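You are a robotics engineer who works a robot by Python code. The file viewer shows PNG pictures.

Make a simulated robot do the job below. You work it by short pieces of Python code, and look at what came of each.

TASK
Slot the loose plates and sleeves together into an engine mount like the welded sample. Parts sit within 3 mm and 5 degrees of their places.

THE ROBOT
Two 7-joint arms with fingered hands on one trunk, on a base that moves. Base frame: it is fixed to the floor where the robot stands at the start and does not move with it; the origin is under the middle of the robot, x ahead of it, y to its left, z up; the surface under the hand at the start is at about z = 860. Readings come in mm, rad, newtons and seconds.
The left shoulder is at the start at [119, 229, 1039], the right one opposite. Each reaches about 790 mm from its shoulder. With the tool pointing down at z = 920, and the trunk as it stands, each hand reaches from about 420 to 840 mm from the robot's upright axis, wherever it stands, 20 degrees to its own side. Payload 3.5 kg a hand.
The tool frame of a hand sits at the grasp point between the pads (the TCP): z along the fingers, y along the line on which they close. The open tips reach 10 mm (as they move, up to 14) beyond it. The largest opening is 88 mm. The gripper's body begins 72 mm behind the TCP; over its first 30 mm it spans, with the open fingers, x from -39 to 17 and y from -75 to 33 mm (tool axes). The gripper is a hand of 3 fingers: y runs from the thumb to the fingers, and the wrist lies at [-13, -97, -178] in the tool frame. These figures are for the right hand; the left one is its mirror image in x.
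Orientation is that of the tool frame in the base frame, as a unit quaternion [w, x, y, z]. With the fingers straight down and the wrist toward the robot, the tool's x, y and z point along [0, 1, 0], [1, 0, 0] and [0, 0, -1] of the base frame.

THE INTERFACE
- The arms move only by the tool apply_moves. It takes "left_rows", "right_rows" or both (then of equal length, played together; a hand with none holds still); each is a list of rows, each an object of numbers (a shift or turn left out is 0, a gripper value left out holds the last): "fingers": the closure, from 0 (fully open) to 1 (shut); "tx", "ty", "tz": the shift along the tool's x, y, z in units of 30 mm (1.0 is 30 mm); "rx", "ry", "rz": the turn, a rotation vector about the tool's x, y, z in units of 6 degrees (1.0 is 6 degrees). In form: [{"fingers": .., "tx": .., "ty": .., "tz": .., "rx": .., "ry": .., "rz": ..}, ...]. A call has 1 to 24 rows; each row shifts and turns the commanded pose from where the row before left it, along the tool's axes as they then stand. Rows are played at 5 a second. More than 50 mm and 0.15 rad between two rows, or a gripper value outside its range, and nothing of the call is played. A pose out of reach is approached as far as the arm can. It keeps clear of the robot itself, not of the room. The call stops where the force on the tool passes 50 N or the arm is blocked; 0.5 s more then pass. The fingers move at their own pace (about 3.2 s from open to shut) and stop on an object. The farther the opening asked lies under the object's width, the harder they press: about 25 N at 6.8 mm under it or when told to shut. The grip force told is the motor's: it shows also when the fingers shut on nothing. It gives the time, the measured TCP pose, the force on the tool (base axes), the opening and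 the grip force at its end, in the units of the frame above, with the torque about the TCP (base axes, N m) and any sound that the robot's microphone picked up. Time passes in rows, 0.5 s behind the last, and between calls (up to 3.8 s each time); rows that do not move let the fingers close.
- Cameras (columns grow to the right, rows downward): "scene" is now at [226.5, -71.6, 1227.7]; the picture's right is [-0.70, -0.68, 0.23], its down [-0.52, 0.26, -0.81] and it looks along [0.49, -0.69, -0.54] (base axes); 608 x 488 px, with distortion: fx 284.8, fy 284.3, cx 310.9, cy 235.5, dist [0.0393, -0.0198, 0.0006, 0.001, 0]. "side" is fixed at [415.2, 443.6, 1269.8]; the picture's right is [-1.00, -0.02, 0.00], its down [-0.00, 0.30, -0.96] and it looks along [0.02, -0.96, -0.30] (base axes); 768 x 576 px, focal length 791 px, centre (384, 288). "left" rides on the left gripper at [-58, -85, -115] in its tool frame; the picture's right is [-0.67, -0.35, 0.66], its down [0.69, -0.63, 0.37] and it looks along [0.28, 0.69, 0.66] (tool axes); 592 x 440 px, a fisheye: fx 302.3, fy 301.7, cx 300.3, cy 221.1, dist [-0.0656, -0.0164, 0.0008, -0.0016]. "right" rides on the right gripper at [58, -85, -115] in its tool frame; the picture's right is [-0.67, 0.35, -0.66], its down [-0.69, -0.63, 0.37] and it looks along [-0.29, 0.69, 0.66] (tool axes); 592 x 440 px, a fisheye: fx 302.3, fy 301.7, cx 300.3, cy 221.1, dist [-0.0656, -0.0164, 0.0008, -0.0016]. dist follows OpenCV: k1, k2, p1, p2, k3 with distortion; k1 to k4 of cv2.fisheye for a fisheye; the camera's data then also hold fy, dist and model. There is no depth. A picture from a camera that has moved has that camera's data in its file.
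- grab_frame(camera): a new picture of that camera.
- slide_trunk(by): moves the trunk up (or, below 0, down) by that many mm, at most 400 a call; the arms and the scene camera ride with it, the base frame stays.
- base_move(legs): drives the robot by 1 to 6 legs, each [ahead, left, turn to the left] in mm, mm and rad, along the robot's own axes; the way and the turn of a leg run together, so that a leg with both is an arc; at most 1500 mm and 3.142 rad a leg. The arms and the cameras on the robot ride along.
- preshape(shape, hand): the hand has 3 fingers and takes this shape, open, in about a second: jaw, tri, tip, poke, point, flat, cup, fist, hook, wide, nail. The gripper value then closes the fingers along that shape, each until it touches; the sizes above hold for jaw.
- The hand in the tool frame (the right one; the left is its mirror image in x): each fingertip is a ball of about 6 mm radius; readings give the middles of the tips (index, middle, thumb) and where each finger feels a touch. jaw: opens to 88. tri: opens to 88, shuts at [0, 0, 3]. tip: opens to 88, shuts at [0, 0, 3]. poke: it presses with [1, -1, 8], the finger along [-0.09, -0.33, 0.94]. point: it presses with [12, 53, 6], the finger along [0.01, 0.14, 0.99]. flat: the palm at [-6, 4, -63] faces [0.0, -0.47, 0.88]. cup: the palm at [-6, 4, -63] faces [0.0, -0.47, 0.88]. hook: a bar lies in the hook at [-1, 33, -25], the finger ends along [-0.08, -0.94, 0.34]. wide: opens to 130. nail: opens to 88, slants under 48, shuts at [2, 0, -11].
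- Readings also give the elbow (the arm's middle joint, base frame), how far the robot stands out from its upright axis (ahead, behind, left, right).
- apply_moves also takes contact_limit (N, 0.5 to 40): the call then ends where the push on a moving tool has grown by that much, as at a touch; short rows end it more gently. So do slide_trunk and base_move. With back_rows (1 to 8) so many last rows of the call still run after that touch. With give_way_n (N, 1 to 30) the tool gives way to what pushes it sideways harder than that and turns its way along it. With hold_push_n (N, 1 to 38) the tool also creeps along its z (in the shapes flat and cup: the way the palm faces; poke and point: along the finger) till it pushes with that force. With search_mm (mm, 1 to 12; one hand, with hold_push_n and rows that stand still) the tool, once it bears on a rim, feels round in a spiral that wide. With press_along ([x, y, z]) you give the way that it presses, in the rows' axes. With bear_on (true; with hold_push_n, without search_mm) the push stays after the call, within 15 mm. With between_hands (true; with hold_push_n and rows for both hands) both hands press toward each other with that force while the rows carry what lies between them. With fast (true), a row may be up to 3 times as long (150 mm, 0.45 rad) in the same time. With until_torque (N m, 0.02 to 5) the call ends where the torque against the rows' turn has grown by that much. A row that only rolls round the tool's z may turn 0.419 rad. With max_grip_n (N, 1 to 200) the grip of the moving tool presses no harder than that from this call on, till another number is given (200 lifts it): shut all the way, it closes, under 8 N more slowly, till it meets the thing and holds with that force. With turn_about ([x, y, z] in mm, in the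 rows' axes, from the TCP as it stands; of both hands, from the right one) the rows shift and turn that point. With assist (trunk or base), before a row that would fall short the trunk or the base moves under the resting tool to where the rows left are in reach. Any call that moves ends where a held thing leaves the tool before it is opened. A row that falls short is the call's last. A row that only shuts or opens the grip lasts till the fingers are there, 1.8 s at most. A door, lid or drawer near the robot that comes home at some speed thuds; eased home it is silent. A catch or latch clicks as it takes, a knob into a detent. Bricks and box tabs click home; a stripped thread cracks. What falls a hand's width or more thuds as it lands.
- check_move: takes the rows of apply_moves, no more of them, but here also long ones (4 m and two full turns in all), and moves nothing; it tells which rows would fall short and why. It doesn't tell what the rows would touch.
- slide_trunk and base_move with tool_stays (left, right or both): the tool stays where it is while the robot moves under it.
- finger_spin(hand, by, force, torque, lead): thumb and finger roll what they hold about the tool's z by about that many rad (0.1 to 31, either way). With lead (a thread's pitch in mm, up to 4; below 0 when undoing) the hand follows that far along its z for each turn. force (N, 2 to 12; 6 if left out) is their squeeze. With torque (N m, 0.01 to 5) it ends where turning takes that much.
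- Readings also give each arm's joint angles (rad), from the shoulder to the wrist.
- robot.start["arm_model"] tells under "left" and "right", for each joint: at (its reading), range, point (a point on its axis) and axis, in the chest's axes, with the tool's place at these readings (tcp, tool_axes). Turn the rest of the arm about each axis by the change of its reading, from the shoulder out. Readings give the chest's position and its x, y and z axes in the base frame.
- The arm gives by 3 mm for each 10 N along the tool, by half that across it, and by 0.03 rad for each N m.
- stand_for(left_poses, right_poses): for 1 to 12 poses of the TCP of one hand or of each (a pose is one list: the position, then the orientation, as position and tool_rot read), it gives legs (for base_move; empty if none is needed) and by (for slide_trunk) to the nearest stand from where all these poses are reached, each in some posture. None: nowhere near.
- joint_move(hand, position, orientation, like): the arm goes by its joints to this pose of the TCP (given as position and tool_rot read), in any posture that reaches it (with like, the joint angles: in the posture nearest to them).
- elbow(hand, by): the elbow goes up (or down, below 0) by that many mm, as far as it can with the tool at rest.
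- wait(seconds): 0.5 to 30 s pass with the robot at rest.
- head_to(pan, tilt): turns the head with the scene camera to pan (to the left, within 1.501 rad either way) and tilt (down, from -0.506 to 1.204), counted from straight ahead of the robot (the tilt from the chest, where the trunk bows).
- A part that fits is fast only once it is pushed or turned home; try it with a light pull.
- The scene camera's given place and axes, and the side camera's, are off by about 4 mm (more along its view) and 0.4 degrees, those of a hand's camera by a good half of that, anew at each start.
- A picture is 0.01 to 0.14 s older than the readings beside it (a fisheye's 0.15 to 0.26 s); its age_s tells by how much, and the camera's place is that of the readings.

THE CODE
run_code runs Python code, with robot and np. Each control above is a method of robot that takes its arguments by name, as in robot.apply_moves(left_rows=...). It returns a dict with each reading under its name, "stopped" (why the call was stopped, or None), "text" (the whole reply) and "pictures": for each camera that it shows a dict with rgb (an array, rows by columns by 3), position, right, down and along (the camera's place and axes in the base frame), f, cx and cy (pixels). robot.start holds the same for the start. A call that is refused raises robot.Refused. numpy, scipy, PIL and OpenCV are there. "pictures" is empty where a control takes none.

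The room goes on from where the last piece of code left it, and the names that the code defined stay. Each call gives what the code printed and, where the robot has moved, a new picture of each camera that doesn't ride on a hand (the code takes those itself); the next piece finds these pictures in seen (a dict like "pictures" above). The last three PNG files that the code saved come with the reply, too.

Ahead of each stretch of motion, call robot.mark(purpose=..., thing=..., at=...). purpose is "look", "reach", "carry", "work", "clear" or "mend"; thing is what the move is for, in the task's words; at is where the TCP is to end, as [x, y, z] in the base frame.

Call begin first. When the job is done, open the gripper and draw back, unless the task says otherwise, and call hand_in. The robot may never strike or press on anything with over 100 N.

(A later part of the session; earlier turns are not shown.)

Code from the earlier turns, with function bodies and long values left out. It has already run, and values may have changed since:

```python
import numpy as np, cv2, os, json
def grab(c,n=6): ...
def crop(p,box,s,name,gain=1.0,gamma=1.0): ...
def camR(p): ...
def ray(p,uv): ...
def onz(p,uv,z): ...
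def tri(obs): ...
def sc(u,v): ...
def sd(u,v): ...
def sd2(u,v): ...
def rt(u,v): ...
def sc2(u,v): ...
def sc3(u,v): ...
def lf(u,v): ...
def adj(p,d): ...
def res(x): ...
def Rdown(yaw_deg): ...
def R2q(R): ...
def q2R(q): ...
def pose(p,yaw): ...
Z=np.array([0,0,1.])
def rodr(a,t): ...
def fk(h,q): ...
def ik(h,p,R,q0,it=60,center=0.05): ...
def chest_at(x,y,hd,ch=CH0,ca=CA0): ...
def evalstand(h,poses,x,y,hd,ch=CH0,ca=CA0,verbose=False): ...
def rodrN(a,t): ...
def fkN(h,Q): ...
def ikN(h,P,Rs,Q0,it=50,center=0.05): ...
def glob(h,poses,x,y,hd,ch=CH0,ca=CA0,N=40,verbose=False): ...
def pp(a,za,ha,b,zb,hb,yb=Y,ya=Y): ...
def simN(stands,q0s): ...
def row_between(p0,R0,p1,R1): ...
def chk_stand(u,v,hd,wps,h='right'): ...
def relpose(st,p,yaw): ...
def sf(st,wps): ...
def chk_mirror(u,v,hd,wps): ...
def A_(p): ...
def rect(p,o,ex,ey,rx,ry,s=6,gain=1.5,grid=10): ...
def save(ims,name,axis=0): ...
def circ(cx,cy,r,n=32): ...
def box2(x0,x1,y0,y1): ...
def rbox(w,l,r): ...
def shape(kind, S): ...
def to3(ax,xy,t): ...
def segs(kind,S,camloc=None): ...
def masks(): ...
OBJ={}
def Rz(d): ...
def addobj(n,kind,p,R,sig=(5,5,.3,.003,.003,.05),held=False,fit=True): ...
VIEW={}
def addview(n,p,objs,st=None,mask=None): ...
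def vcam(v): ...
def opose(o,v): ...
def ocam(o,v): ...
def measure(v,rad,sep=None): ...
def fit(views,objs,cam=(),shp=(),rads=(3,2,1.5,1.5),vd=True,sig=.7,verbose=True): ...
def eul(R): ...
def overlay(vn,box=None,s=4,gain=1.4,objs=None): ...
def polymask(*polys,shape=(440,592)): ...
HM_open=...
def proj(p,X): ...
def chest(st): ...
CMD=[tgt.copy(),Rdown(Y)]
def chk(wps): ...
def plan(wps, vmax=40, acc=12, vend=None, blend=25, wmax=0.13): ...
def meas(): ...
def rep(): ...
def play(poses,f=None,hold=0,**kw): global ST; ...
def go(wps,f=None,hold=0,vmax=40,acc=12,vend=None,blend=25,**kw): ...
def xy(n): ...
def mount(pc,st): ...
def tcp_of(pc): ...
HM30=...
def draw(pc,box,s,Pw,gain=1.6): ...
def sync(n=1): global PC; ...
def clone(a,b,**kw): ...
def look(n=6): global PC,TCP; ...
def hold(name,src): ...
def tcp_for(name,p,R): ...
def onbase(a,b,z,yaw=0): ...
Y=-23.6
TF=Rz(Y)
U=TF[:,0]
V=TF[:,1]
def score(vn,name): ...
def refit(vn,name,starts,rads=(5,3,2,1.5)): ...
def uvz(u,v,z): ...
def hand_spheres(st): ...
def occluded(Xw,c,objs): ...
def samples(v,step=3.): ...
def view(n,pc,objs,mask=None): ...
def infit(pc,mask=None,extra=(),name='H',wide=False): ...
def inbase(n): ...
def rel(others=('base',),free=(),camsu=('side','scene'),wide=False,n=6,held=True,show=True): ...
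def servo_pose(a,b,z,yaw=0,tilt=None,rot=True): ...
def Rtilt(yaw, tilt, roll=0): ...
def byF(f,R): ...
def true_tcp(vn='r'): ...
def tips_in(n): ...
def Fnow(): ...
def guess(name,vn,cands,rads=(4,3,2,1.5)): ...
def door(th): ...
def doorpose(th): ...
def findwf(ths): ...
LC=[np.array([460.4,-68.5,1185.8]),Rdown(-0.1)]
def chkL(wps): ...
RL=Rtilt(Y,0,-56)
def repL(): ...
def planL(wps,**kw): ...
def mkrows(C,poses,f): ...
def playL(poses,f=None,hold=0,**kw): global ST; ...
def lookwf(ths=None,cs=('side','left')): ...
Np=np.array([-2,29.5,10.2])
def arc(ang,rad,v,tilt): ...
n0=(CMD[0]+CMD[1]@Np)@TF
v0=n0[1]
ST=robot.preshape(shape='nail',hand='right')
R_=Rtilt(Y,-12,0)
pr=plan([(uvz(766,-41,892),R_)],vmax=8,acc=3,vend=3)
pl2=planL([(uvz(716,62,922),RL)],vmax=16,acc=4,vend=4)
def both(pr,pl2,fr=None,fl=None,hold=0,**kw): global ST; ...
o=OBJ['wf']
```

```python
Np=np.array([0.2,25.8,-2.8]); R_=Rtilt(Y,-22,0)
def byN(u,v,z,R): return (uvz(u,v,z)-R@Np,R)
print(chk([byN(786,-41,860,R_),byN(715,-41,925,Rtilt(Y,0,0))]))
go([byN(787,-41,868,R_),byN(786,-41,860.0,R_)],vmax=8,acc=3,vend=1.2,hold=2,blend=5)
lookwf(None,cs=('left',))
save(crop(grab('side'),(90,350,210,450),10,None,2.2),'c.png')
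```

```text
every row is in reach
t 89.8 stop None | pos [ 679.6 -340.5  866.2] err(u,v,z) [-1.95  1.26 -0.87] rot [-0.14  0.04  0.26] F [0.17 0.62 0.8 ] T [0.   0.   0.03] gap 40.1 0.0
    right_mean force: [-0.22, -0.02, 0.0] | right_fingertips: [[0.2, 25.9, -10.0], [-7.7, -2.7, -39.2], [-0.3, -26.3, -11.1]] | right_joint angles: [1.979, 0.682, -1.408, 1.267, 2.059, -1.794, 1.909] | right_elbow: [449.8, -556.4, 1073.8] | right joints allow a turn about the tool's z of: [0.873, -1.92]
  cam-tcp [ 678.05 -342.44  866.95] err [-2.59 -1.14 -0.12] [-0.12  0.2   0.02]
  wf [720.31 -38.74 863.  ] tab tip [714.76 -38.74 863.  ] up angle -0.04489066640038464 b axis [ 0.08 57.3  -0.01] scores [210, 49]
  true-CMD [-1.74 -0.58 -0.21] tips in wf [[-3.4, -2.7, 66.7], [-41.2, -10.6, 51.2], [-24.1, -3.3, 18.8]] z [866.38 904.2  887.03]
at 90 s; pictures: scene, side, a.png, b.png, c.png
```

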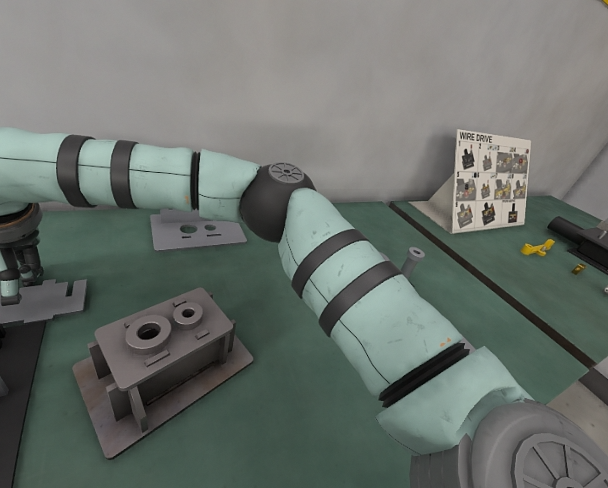

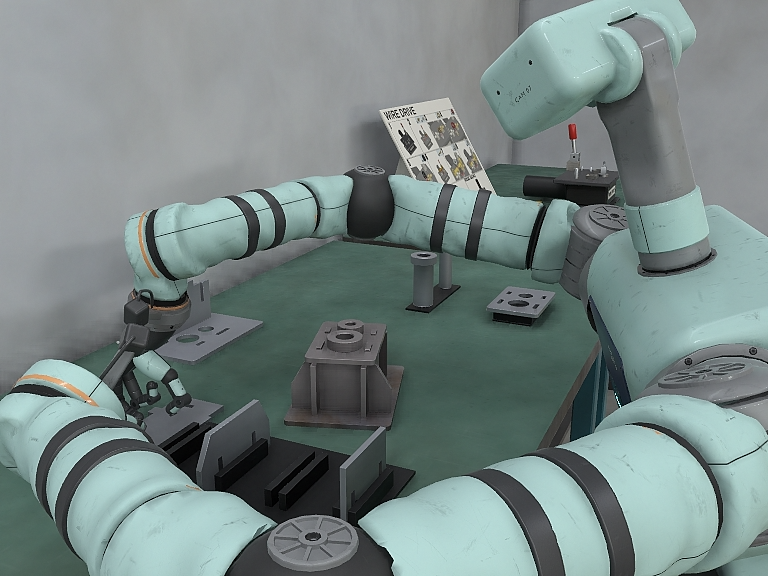

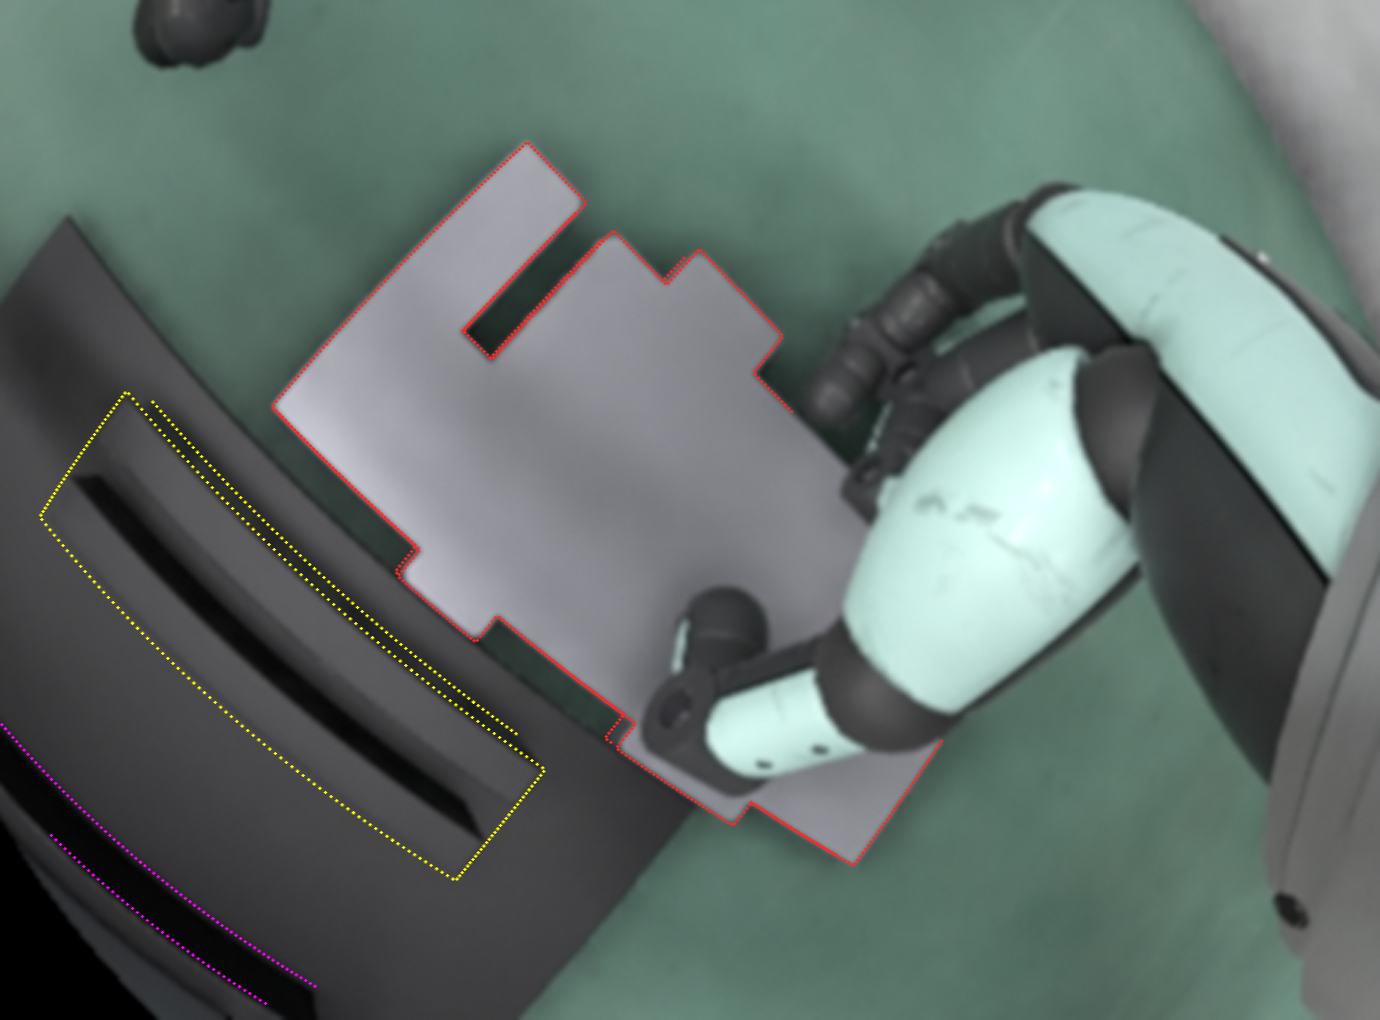

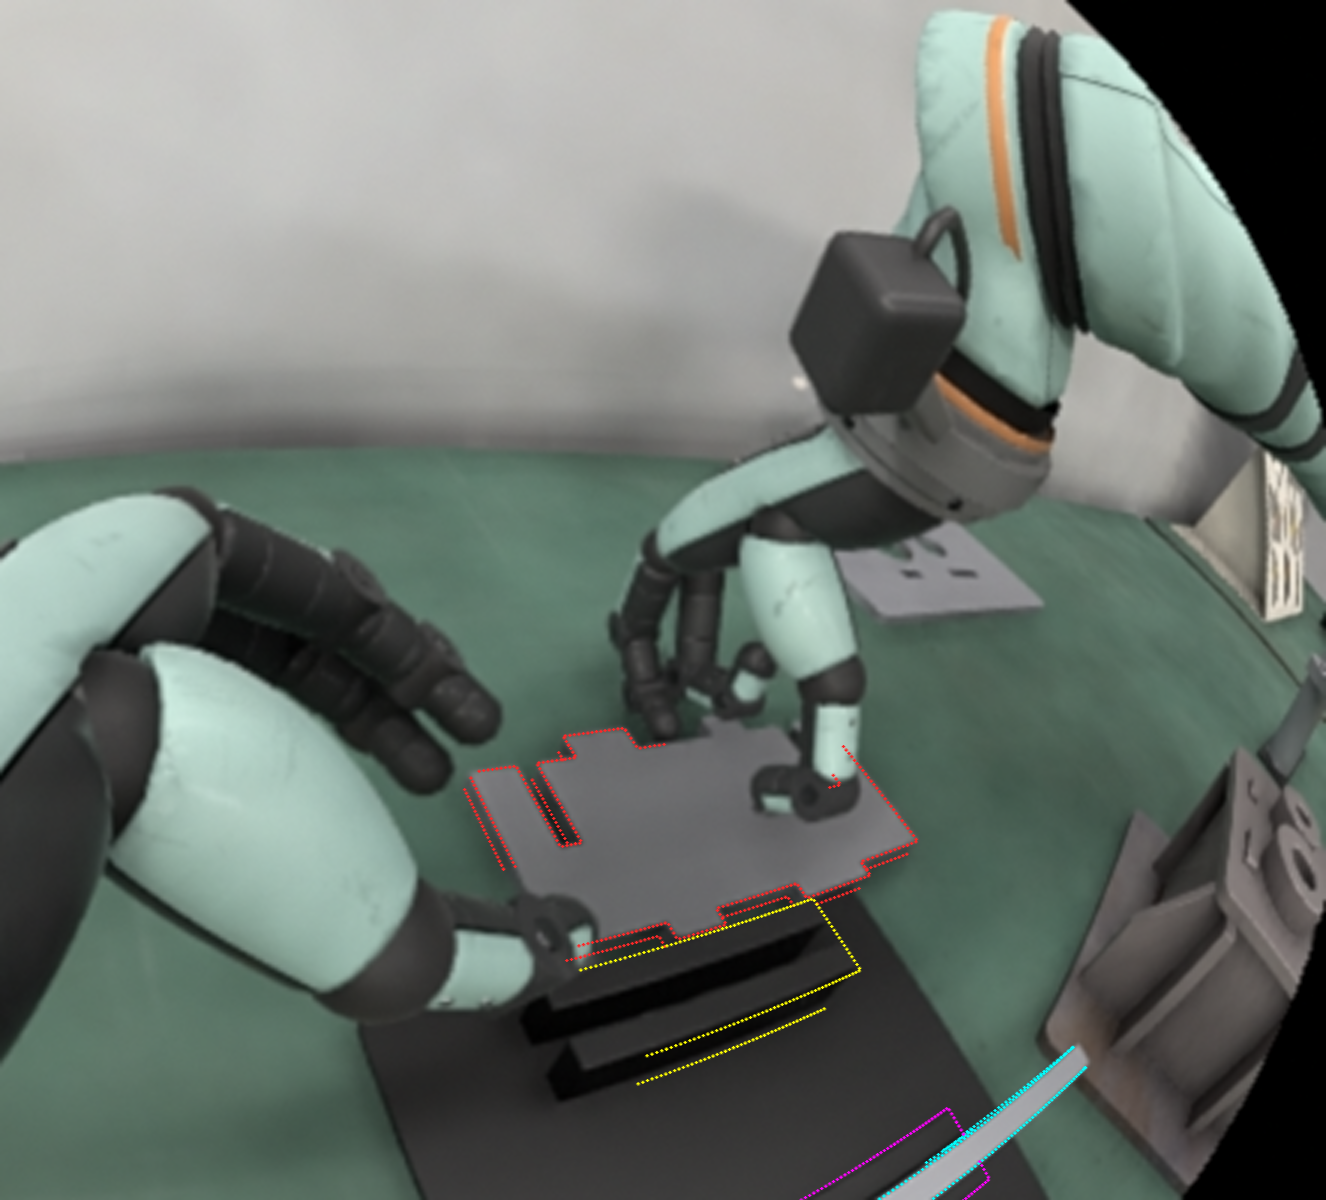

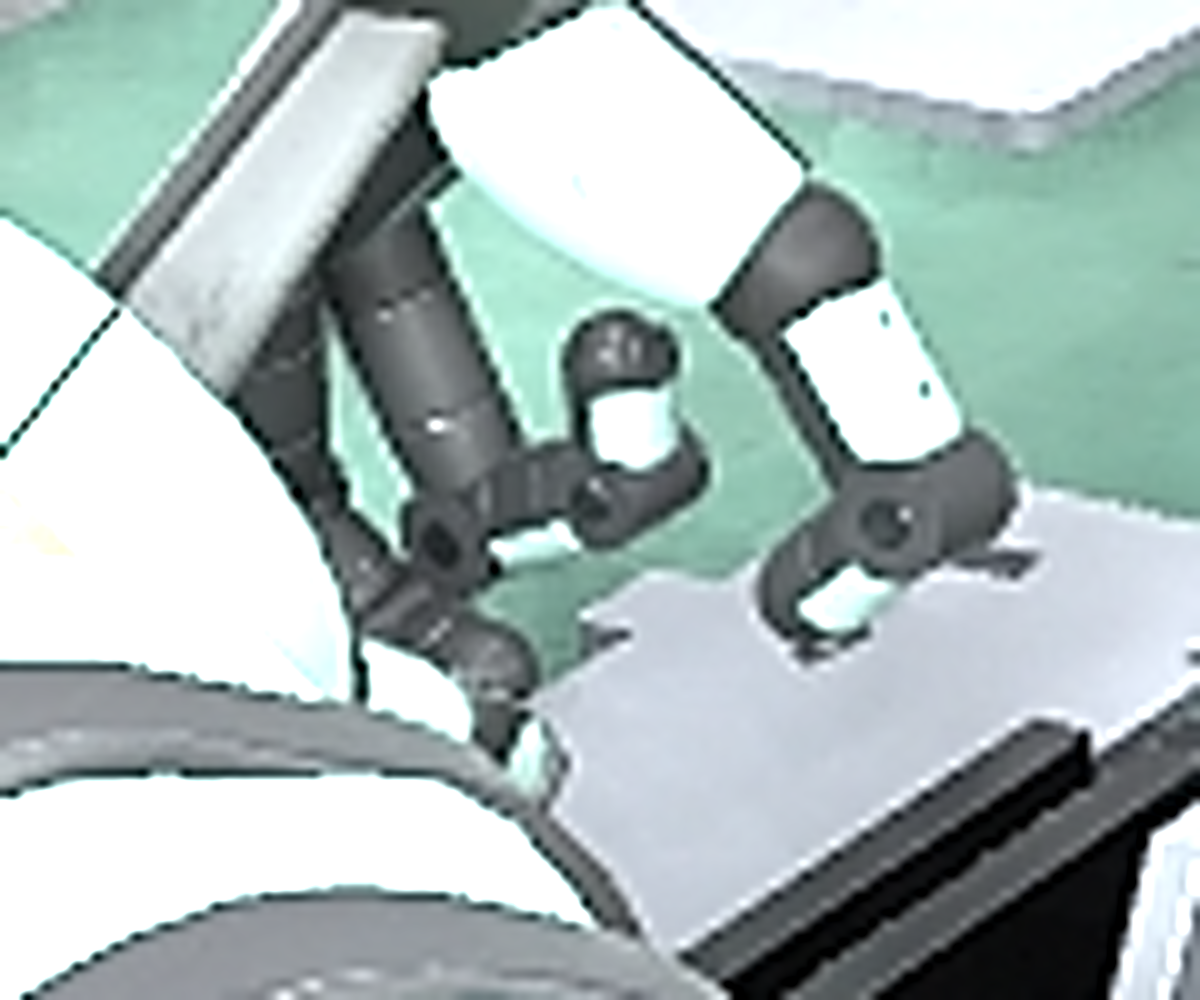

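```python
play([byN(u,-41,z,R_) for u,z in [(785.5,859.2),(784,858.7),(782,858.6),(780,858.6),(778.3,858.6),(777,858.6)]],hold=2)
lookwf(None,cs=('left',))
```

```text
t 91.9 stop None | pos [ 674.8 -339.7  866.4] err(u,v,z) [2.33 0.07 0.73] rot [-0.12 -0.3   0.03] F [ 9.85 -0.82  4.6 ] T [-0.   -0.2  -0.01] gap 43.1 0.0
    right_mean force: [7.03, -3.54, 3.71] | right_fingertips: [[-0.4, 28.2, -9.6], [-7.7, -2.7, -39.2], [1.1, -27.2, -11.0]] | right_touch: [[-2.0, 26.6, -6.2], -, -] | right_joint angles: [1.984, 0.693, -1.415, 1.309, 2.058, -1.794, 1.943] | right_elbow: [453.3, -557.1, 1074.1] | right joints allow a turn about the tool's z of: [1.047, -2.094]
  cam-tcp [ 673.56 -339.52  867.36] err [ 1.13 -0.26  1.69] [-0.11 -0.3   0.02]
  wf [720.26 -38.14 863.01] tab tip [714.71 -38.13 863.01] up angle -0.03661286456615978 b axis [ 0.09 57.3  -0.08] scores [162, 48]
  true-CMD [ 1.37 -0.15  1.75] tips in wf [[-2.9, -3.5, 62.9], [-41.9, -10.9, 45.1], [-24.7, -2.1, 11.9]] z [865.92 904.84 887.69]
  touch in plate [-0.37 -5.1  60.16]
at 92 s; pictures: scene, side, a.png, b.png
```

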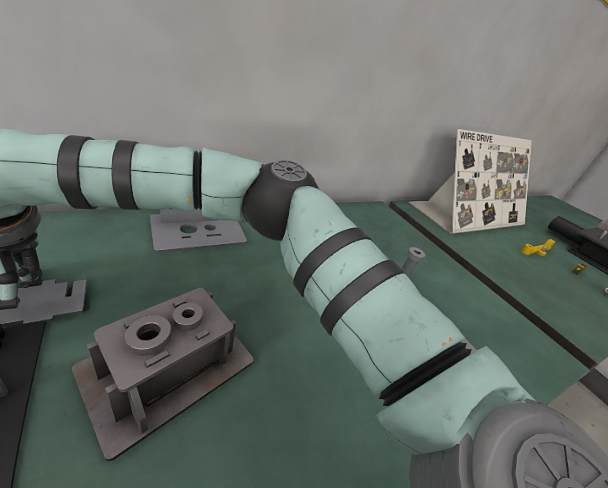

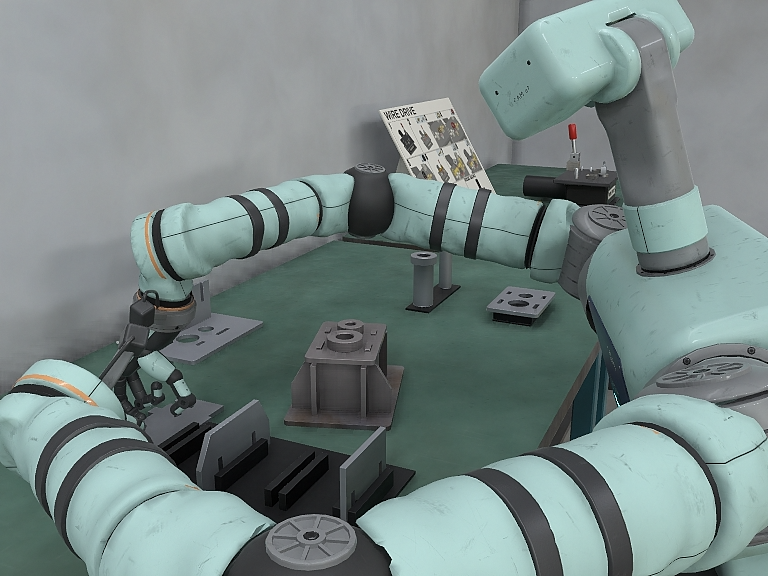

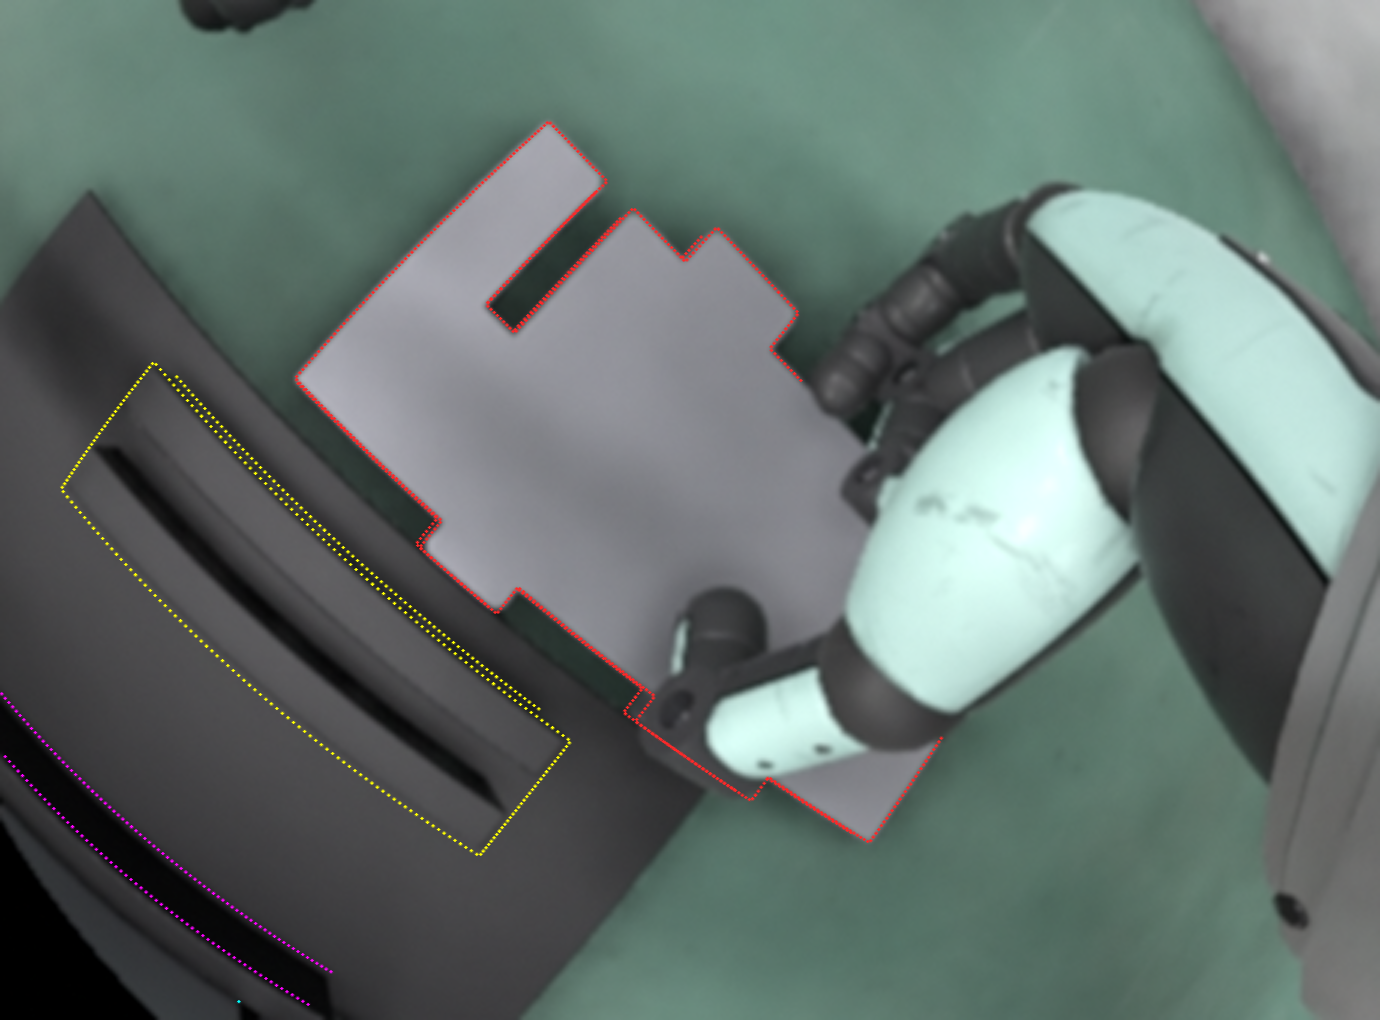

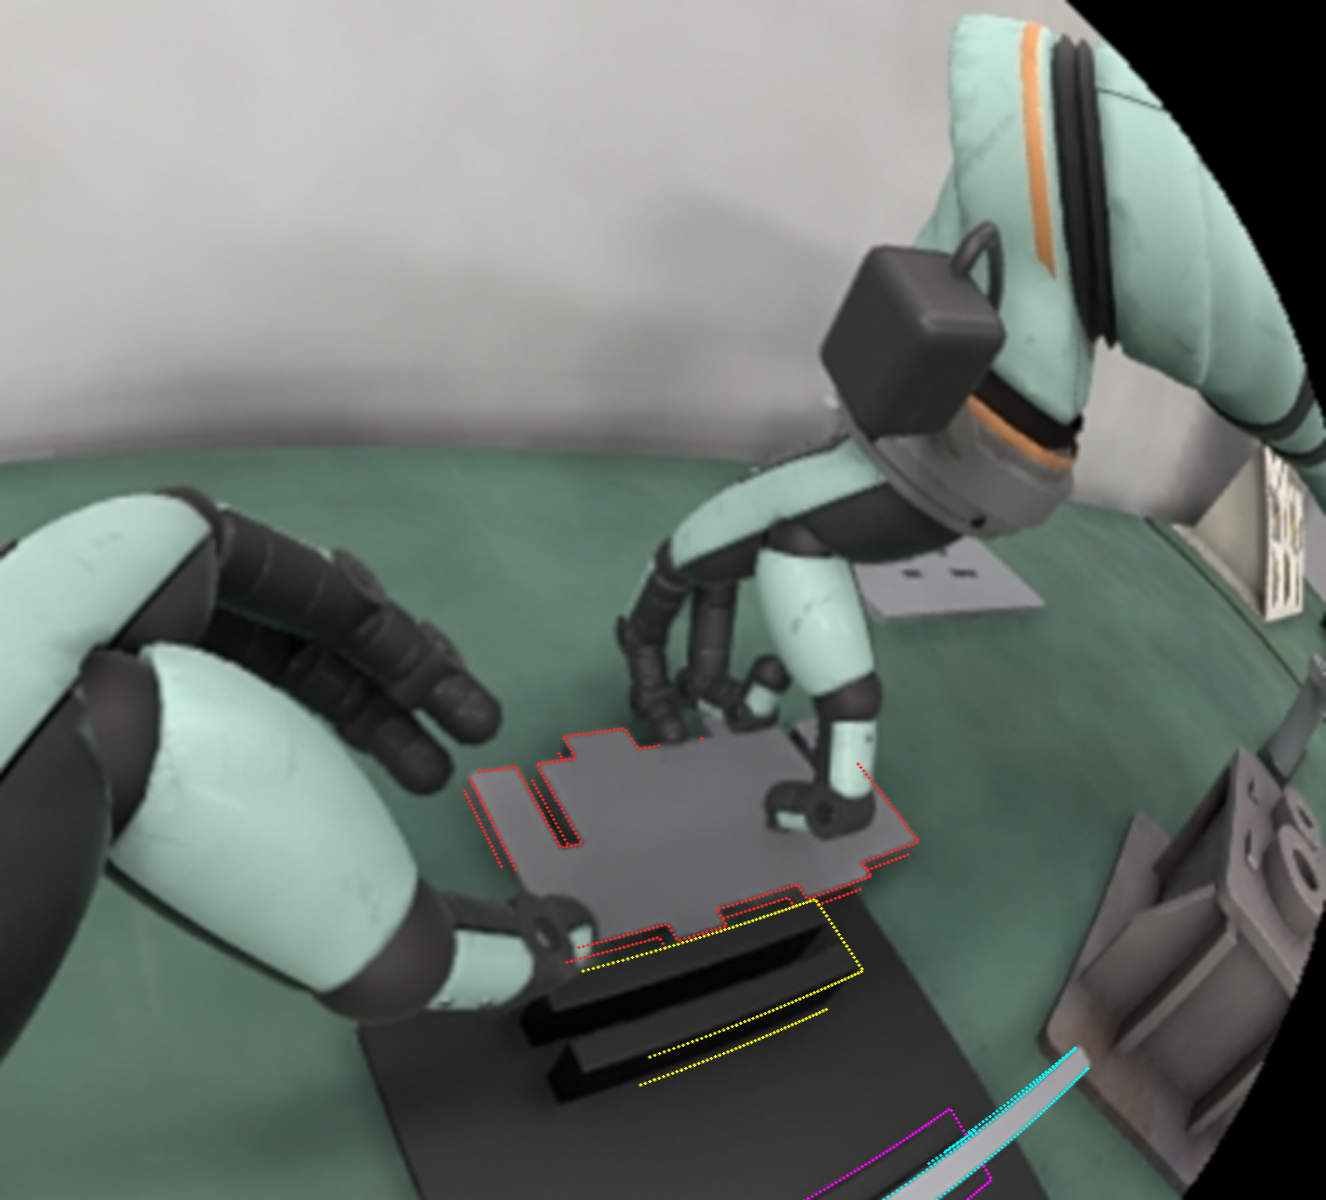

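```python
def arc(ang,rad,v,tilt):
    a=np.radians(ang); return byN(714.6+rad*np.cos(a),v,863.2+rad*np.sin(a),Rtilt(Y,tilt,0))
play([arc(a,r_,-41,t_) for a,r_,t_ in [(-4.2,61.6,-22),(-3,61,-22),(-1,61,-22),(2,61,-22),(6,61,-22),(11,61,-21.5),(16,61,-21),(20,61,-20.5),(23,61,-20)]],hold=1)
o=OBJ['wf']; o['sig']=np.array([2,3,2,.1,.1,.1])
def doorpose(th):
    t=np.radians(th); al=np.cos(t)*U+np.sin(t)*Z; up=-np.sin(t)*U+np.cos(t)*Z
    return uvz(714.6,-38.2,863.1)+5.55*al,np.c_[-up,V,al]
lookwf([0,20,23,26,29],cs=('left',))
```

```text
t 94.4 stop None | pos [ 670.2 -338.8  898.4] err(u,v,z) [ 4.24 -0.95  5.17] rot [ 0.04 -0.77 -0.09] F [19.65  3.24  9.5 ] T [ 0.02 -0.17 -0.01] gap 37.8 0.1
    right_fingertips: [[0.8, 23.1, -11.6], [-7.7, -2.7, -39.2], [-0.1, -27.3, -10.9]] | right_touch: [[4.8, 20.0, -6.6], -, -] | right_joint angles: [2.049, 0.726, -1.417, 1.361, 2.086, -1.834, 1.995] | right_elbow: [447.3, -559.4, 1097.0] | right joints allow a turn about the tool's z of: [0.873, -2.094]
  cam-tcp [ 669.22 -337.3   895.38] err [2.73 0.03 2.15] [ 0.04 -0.83  0.07]
  wf [718.95 -37.36 863.68] tab tip [714.3  -37.37 860.66] up angle 32.97076507705814 b axis [ 0.04 57.3  -0.29] scores [127, 20]
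  true-CMD [ 2.45 -0.15  2.89] tips in wf [[-0.3, -3.3, 65.3], [-37.5, -12.0, 71.3], [-39.6, -4.4, 33.9]] z [899.48 934.03 915.39]
  touch in plate [ 0.35  0.71 59.5 ]
at 95 s; pictures: scene, side, a.png, b.png
```

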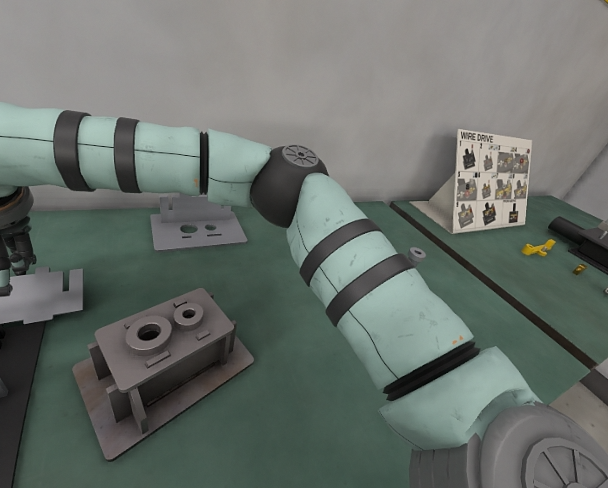

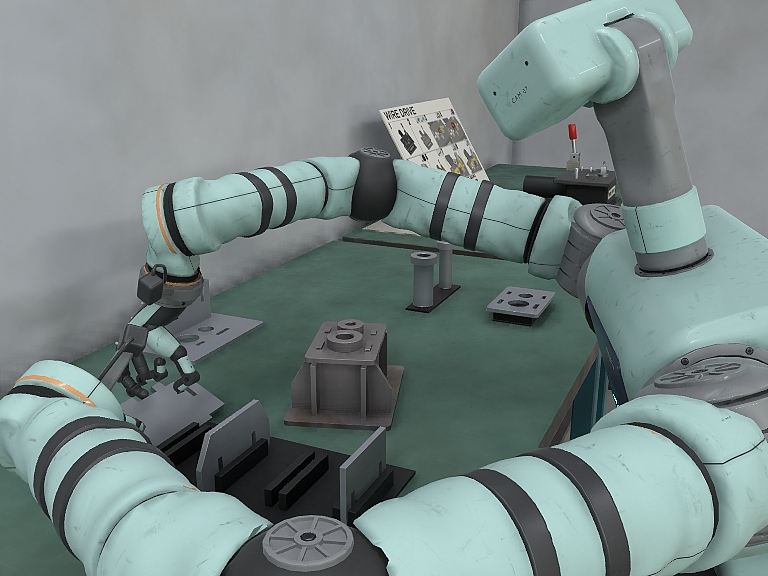

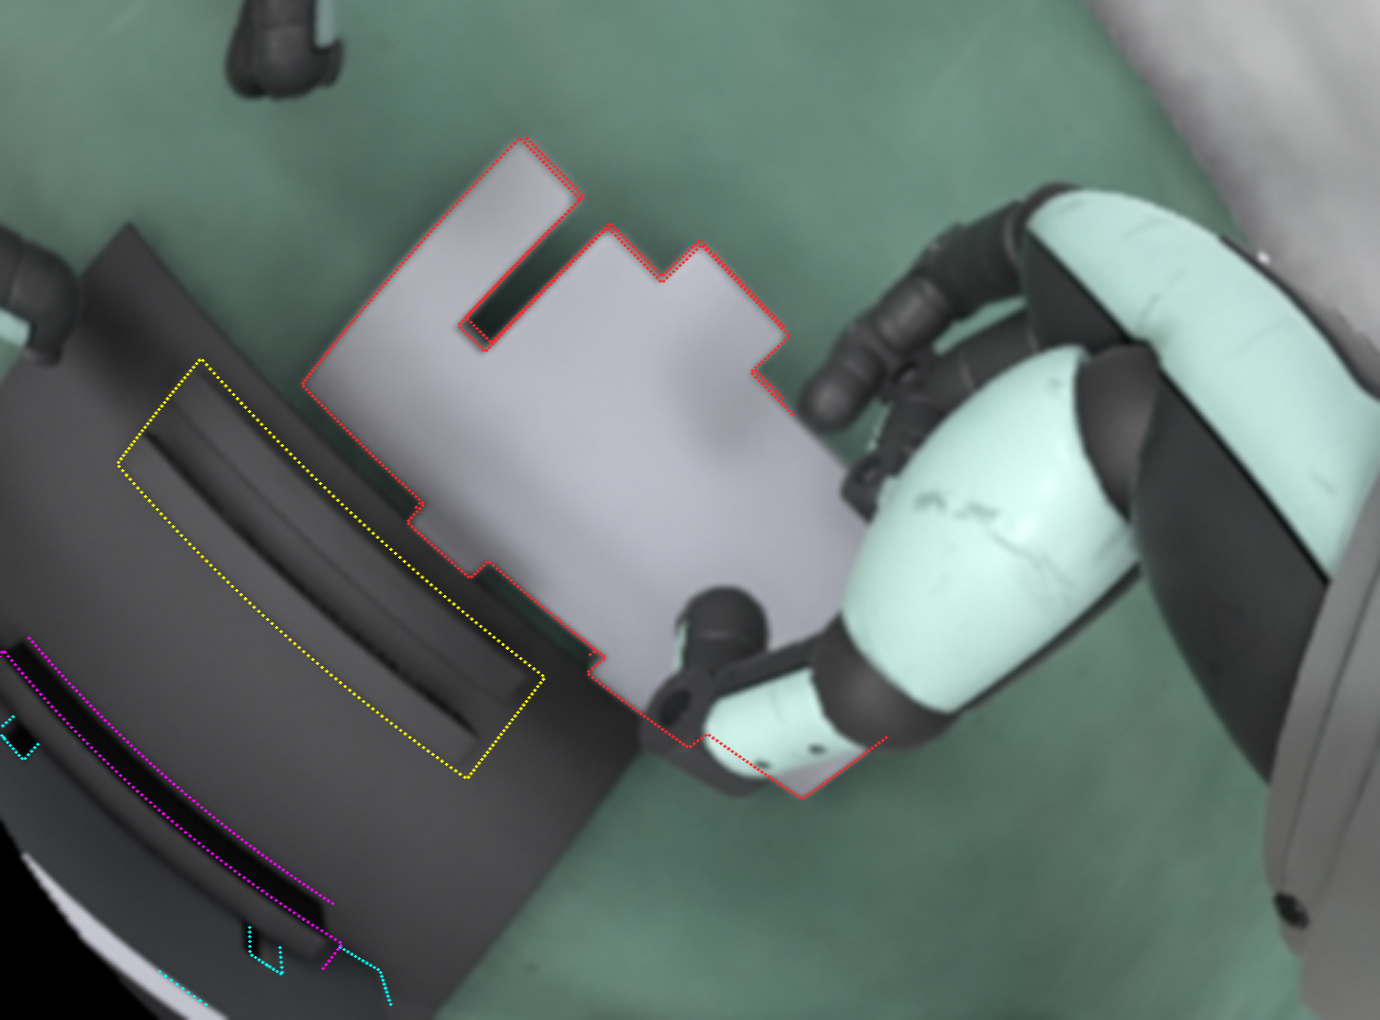

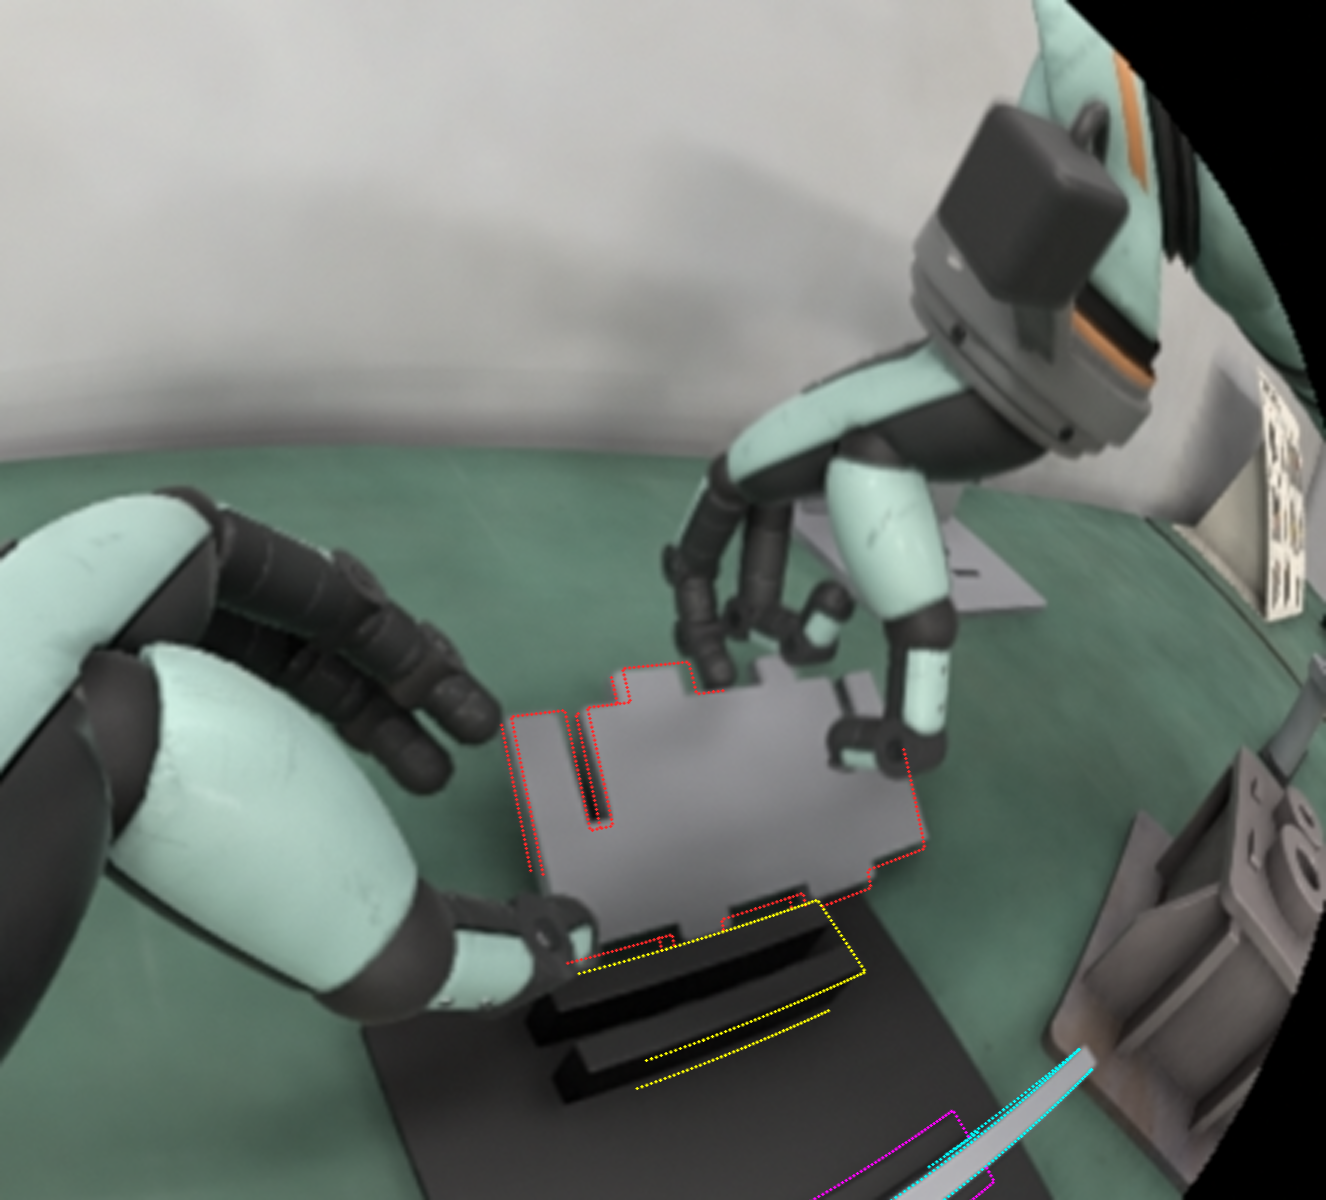

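```python
Np=np.array([0.2,23,-5.3])
n0=(CMD[0]+CMD[1]@Np)@TF; print(n0)
play([arc(a,r_,-41,t_) for a,r_,t_ in [(28.5,61.7,-19.5),(33,62.4,-18.5),(39,62.7,-17),(46,62.7,-15),(53,62.6,-13),(60,62.5,-11),(67,62.4,-9),(73,62.3,-7),(78,62.2,-5.5),(82,62.1,-4.5),(84,62.1,-4)]],hold=1)
o['sig']=np.array([1.5,3,1.5,.1,.1,.1])
lookwf([0,80,83,86,89],cs=('left',))
```

```text
[768.97 -41.   890.34]
t 98.4 stop None | pos [ 620.3 -317.   926.8] err(u,v,z) [-2.45 -0.95  5.52] rot [-0.06 -0.53 -0.  ] F [ 1.07 -0.95 11.5 ] T [ 0.04 -0.29  0.  ] gap 39.8 0.0
    right_fingertips: [[0.8, 26.0, -11.2], [-7.7, -2.7, -39.2], [0.5, -27.5, -11.0]] | right_touch: [[3.7, 24.4, -4.8], -, -] | right_joint angles: [2.196, 0.771, -1.511, 1.73, 1.953, -1.871, 2.361] | right_elbow: [433.6, -562.3, 1137.8] | right joints allow a turn about the tool's z of: [1.047, -2.618]
  cam-tcp [ 622.02 -317.09  926.95] err [-0.83 -0.35  5.67] [-0.03 -0.66 -0.02]
  wf [716.38 -37.9  870.5 ] tab tip [716.1  -37.9  864.96] up angle 87.0585433507153 b axis [ 0.28 57.3   0.01] scores [80, 63]
  true-CMD [-0.34 -0.56  5.28] tips in wf [[4.3, -3.0, 66.0], [-24.2, -11.6, 94.2], [-49.2, -3.5, 66.2]] z [936.23 965.86 939.14]
  touch in plate [ 2.64 -0.12 59.64]
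at 98 s; pictures: scene, side, a.png, b.png
```

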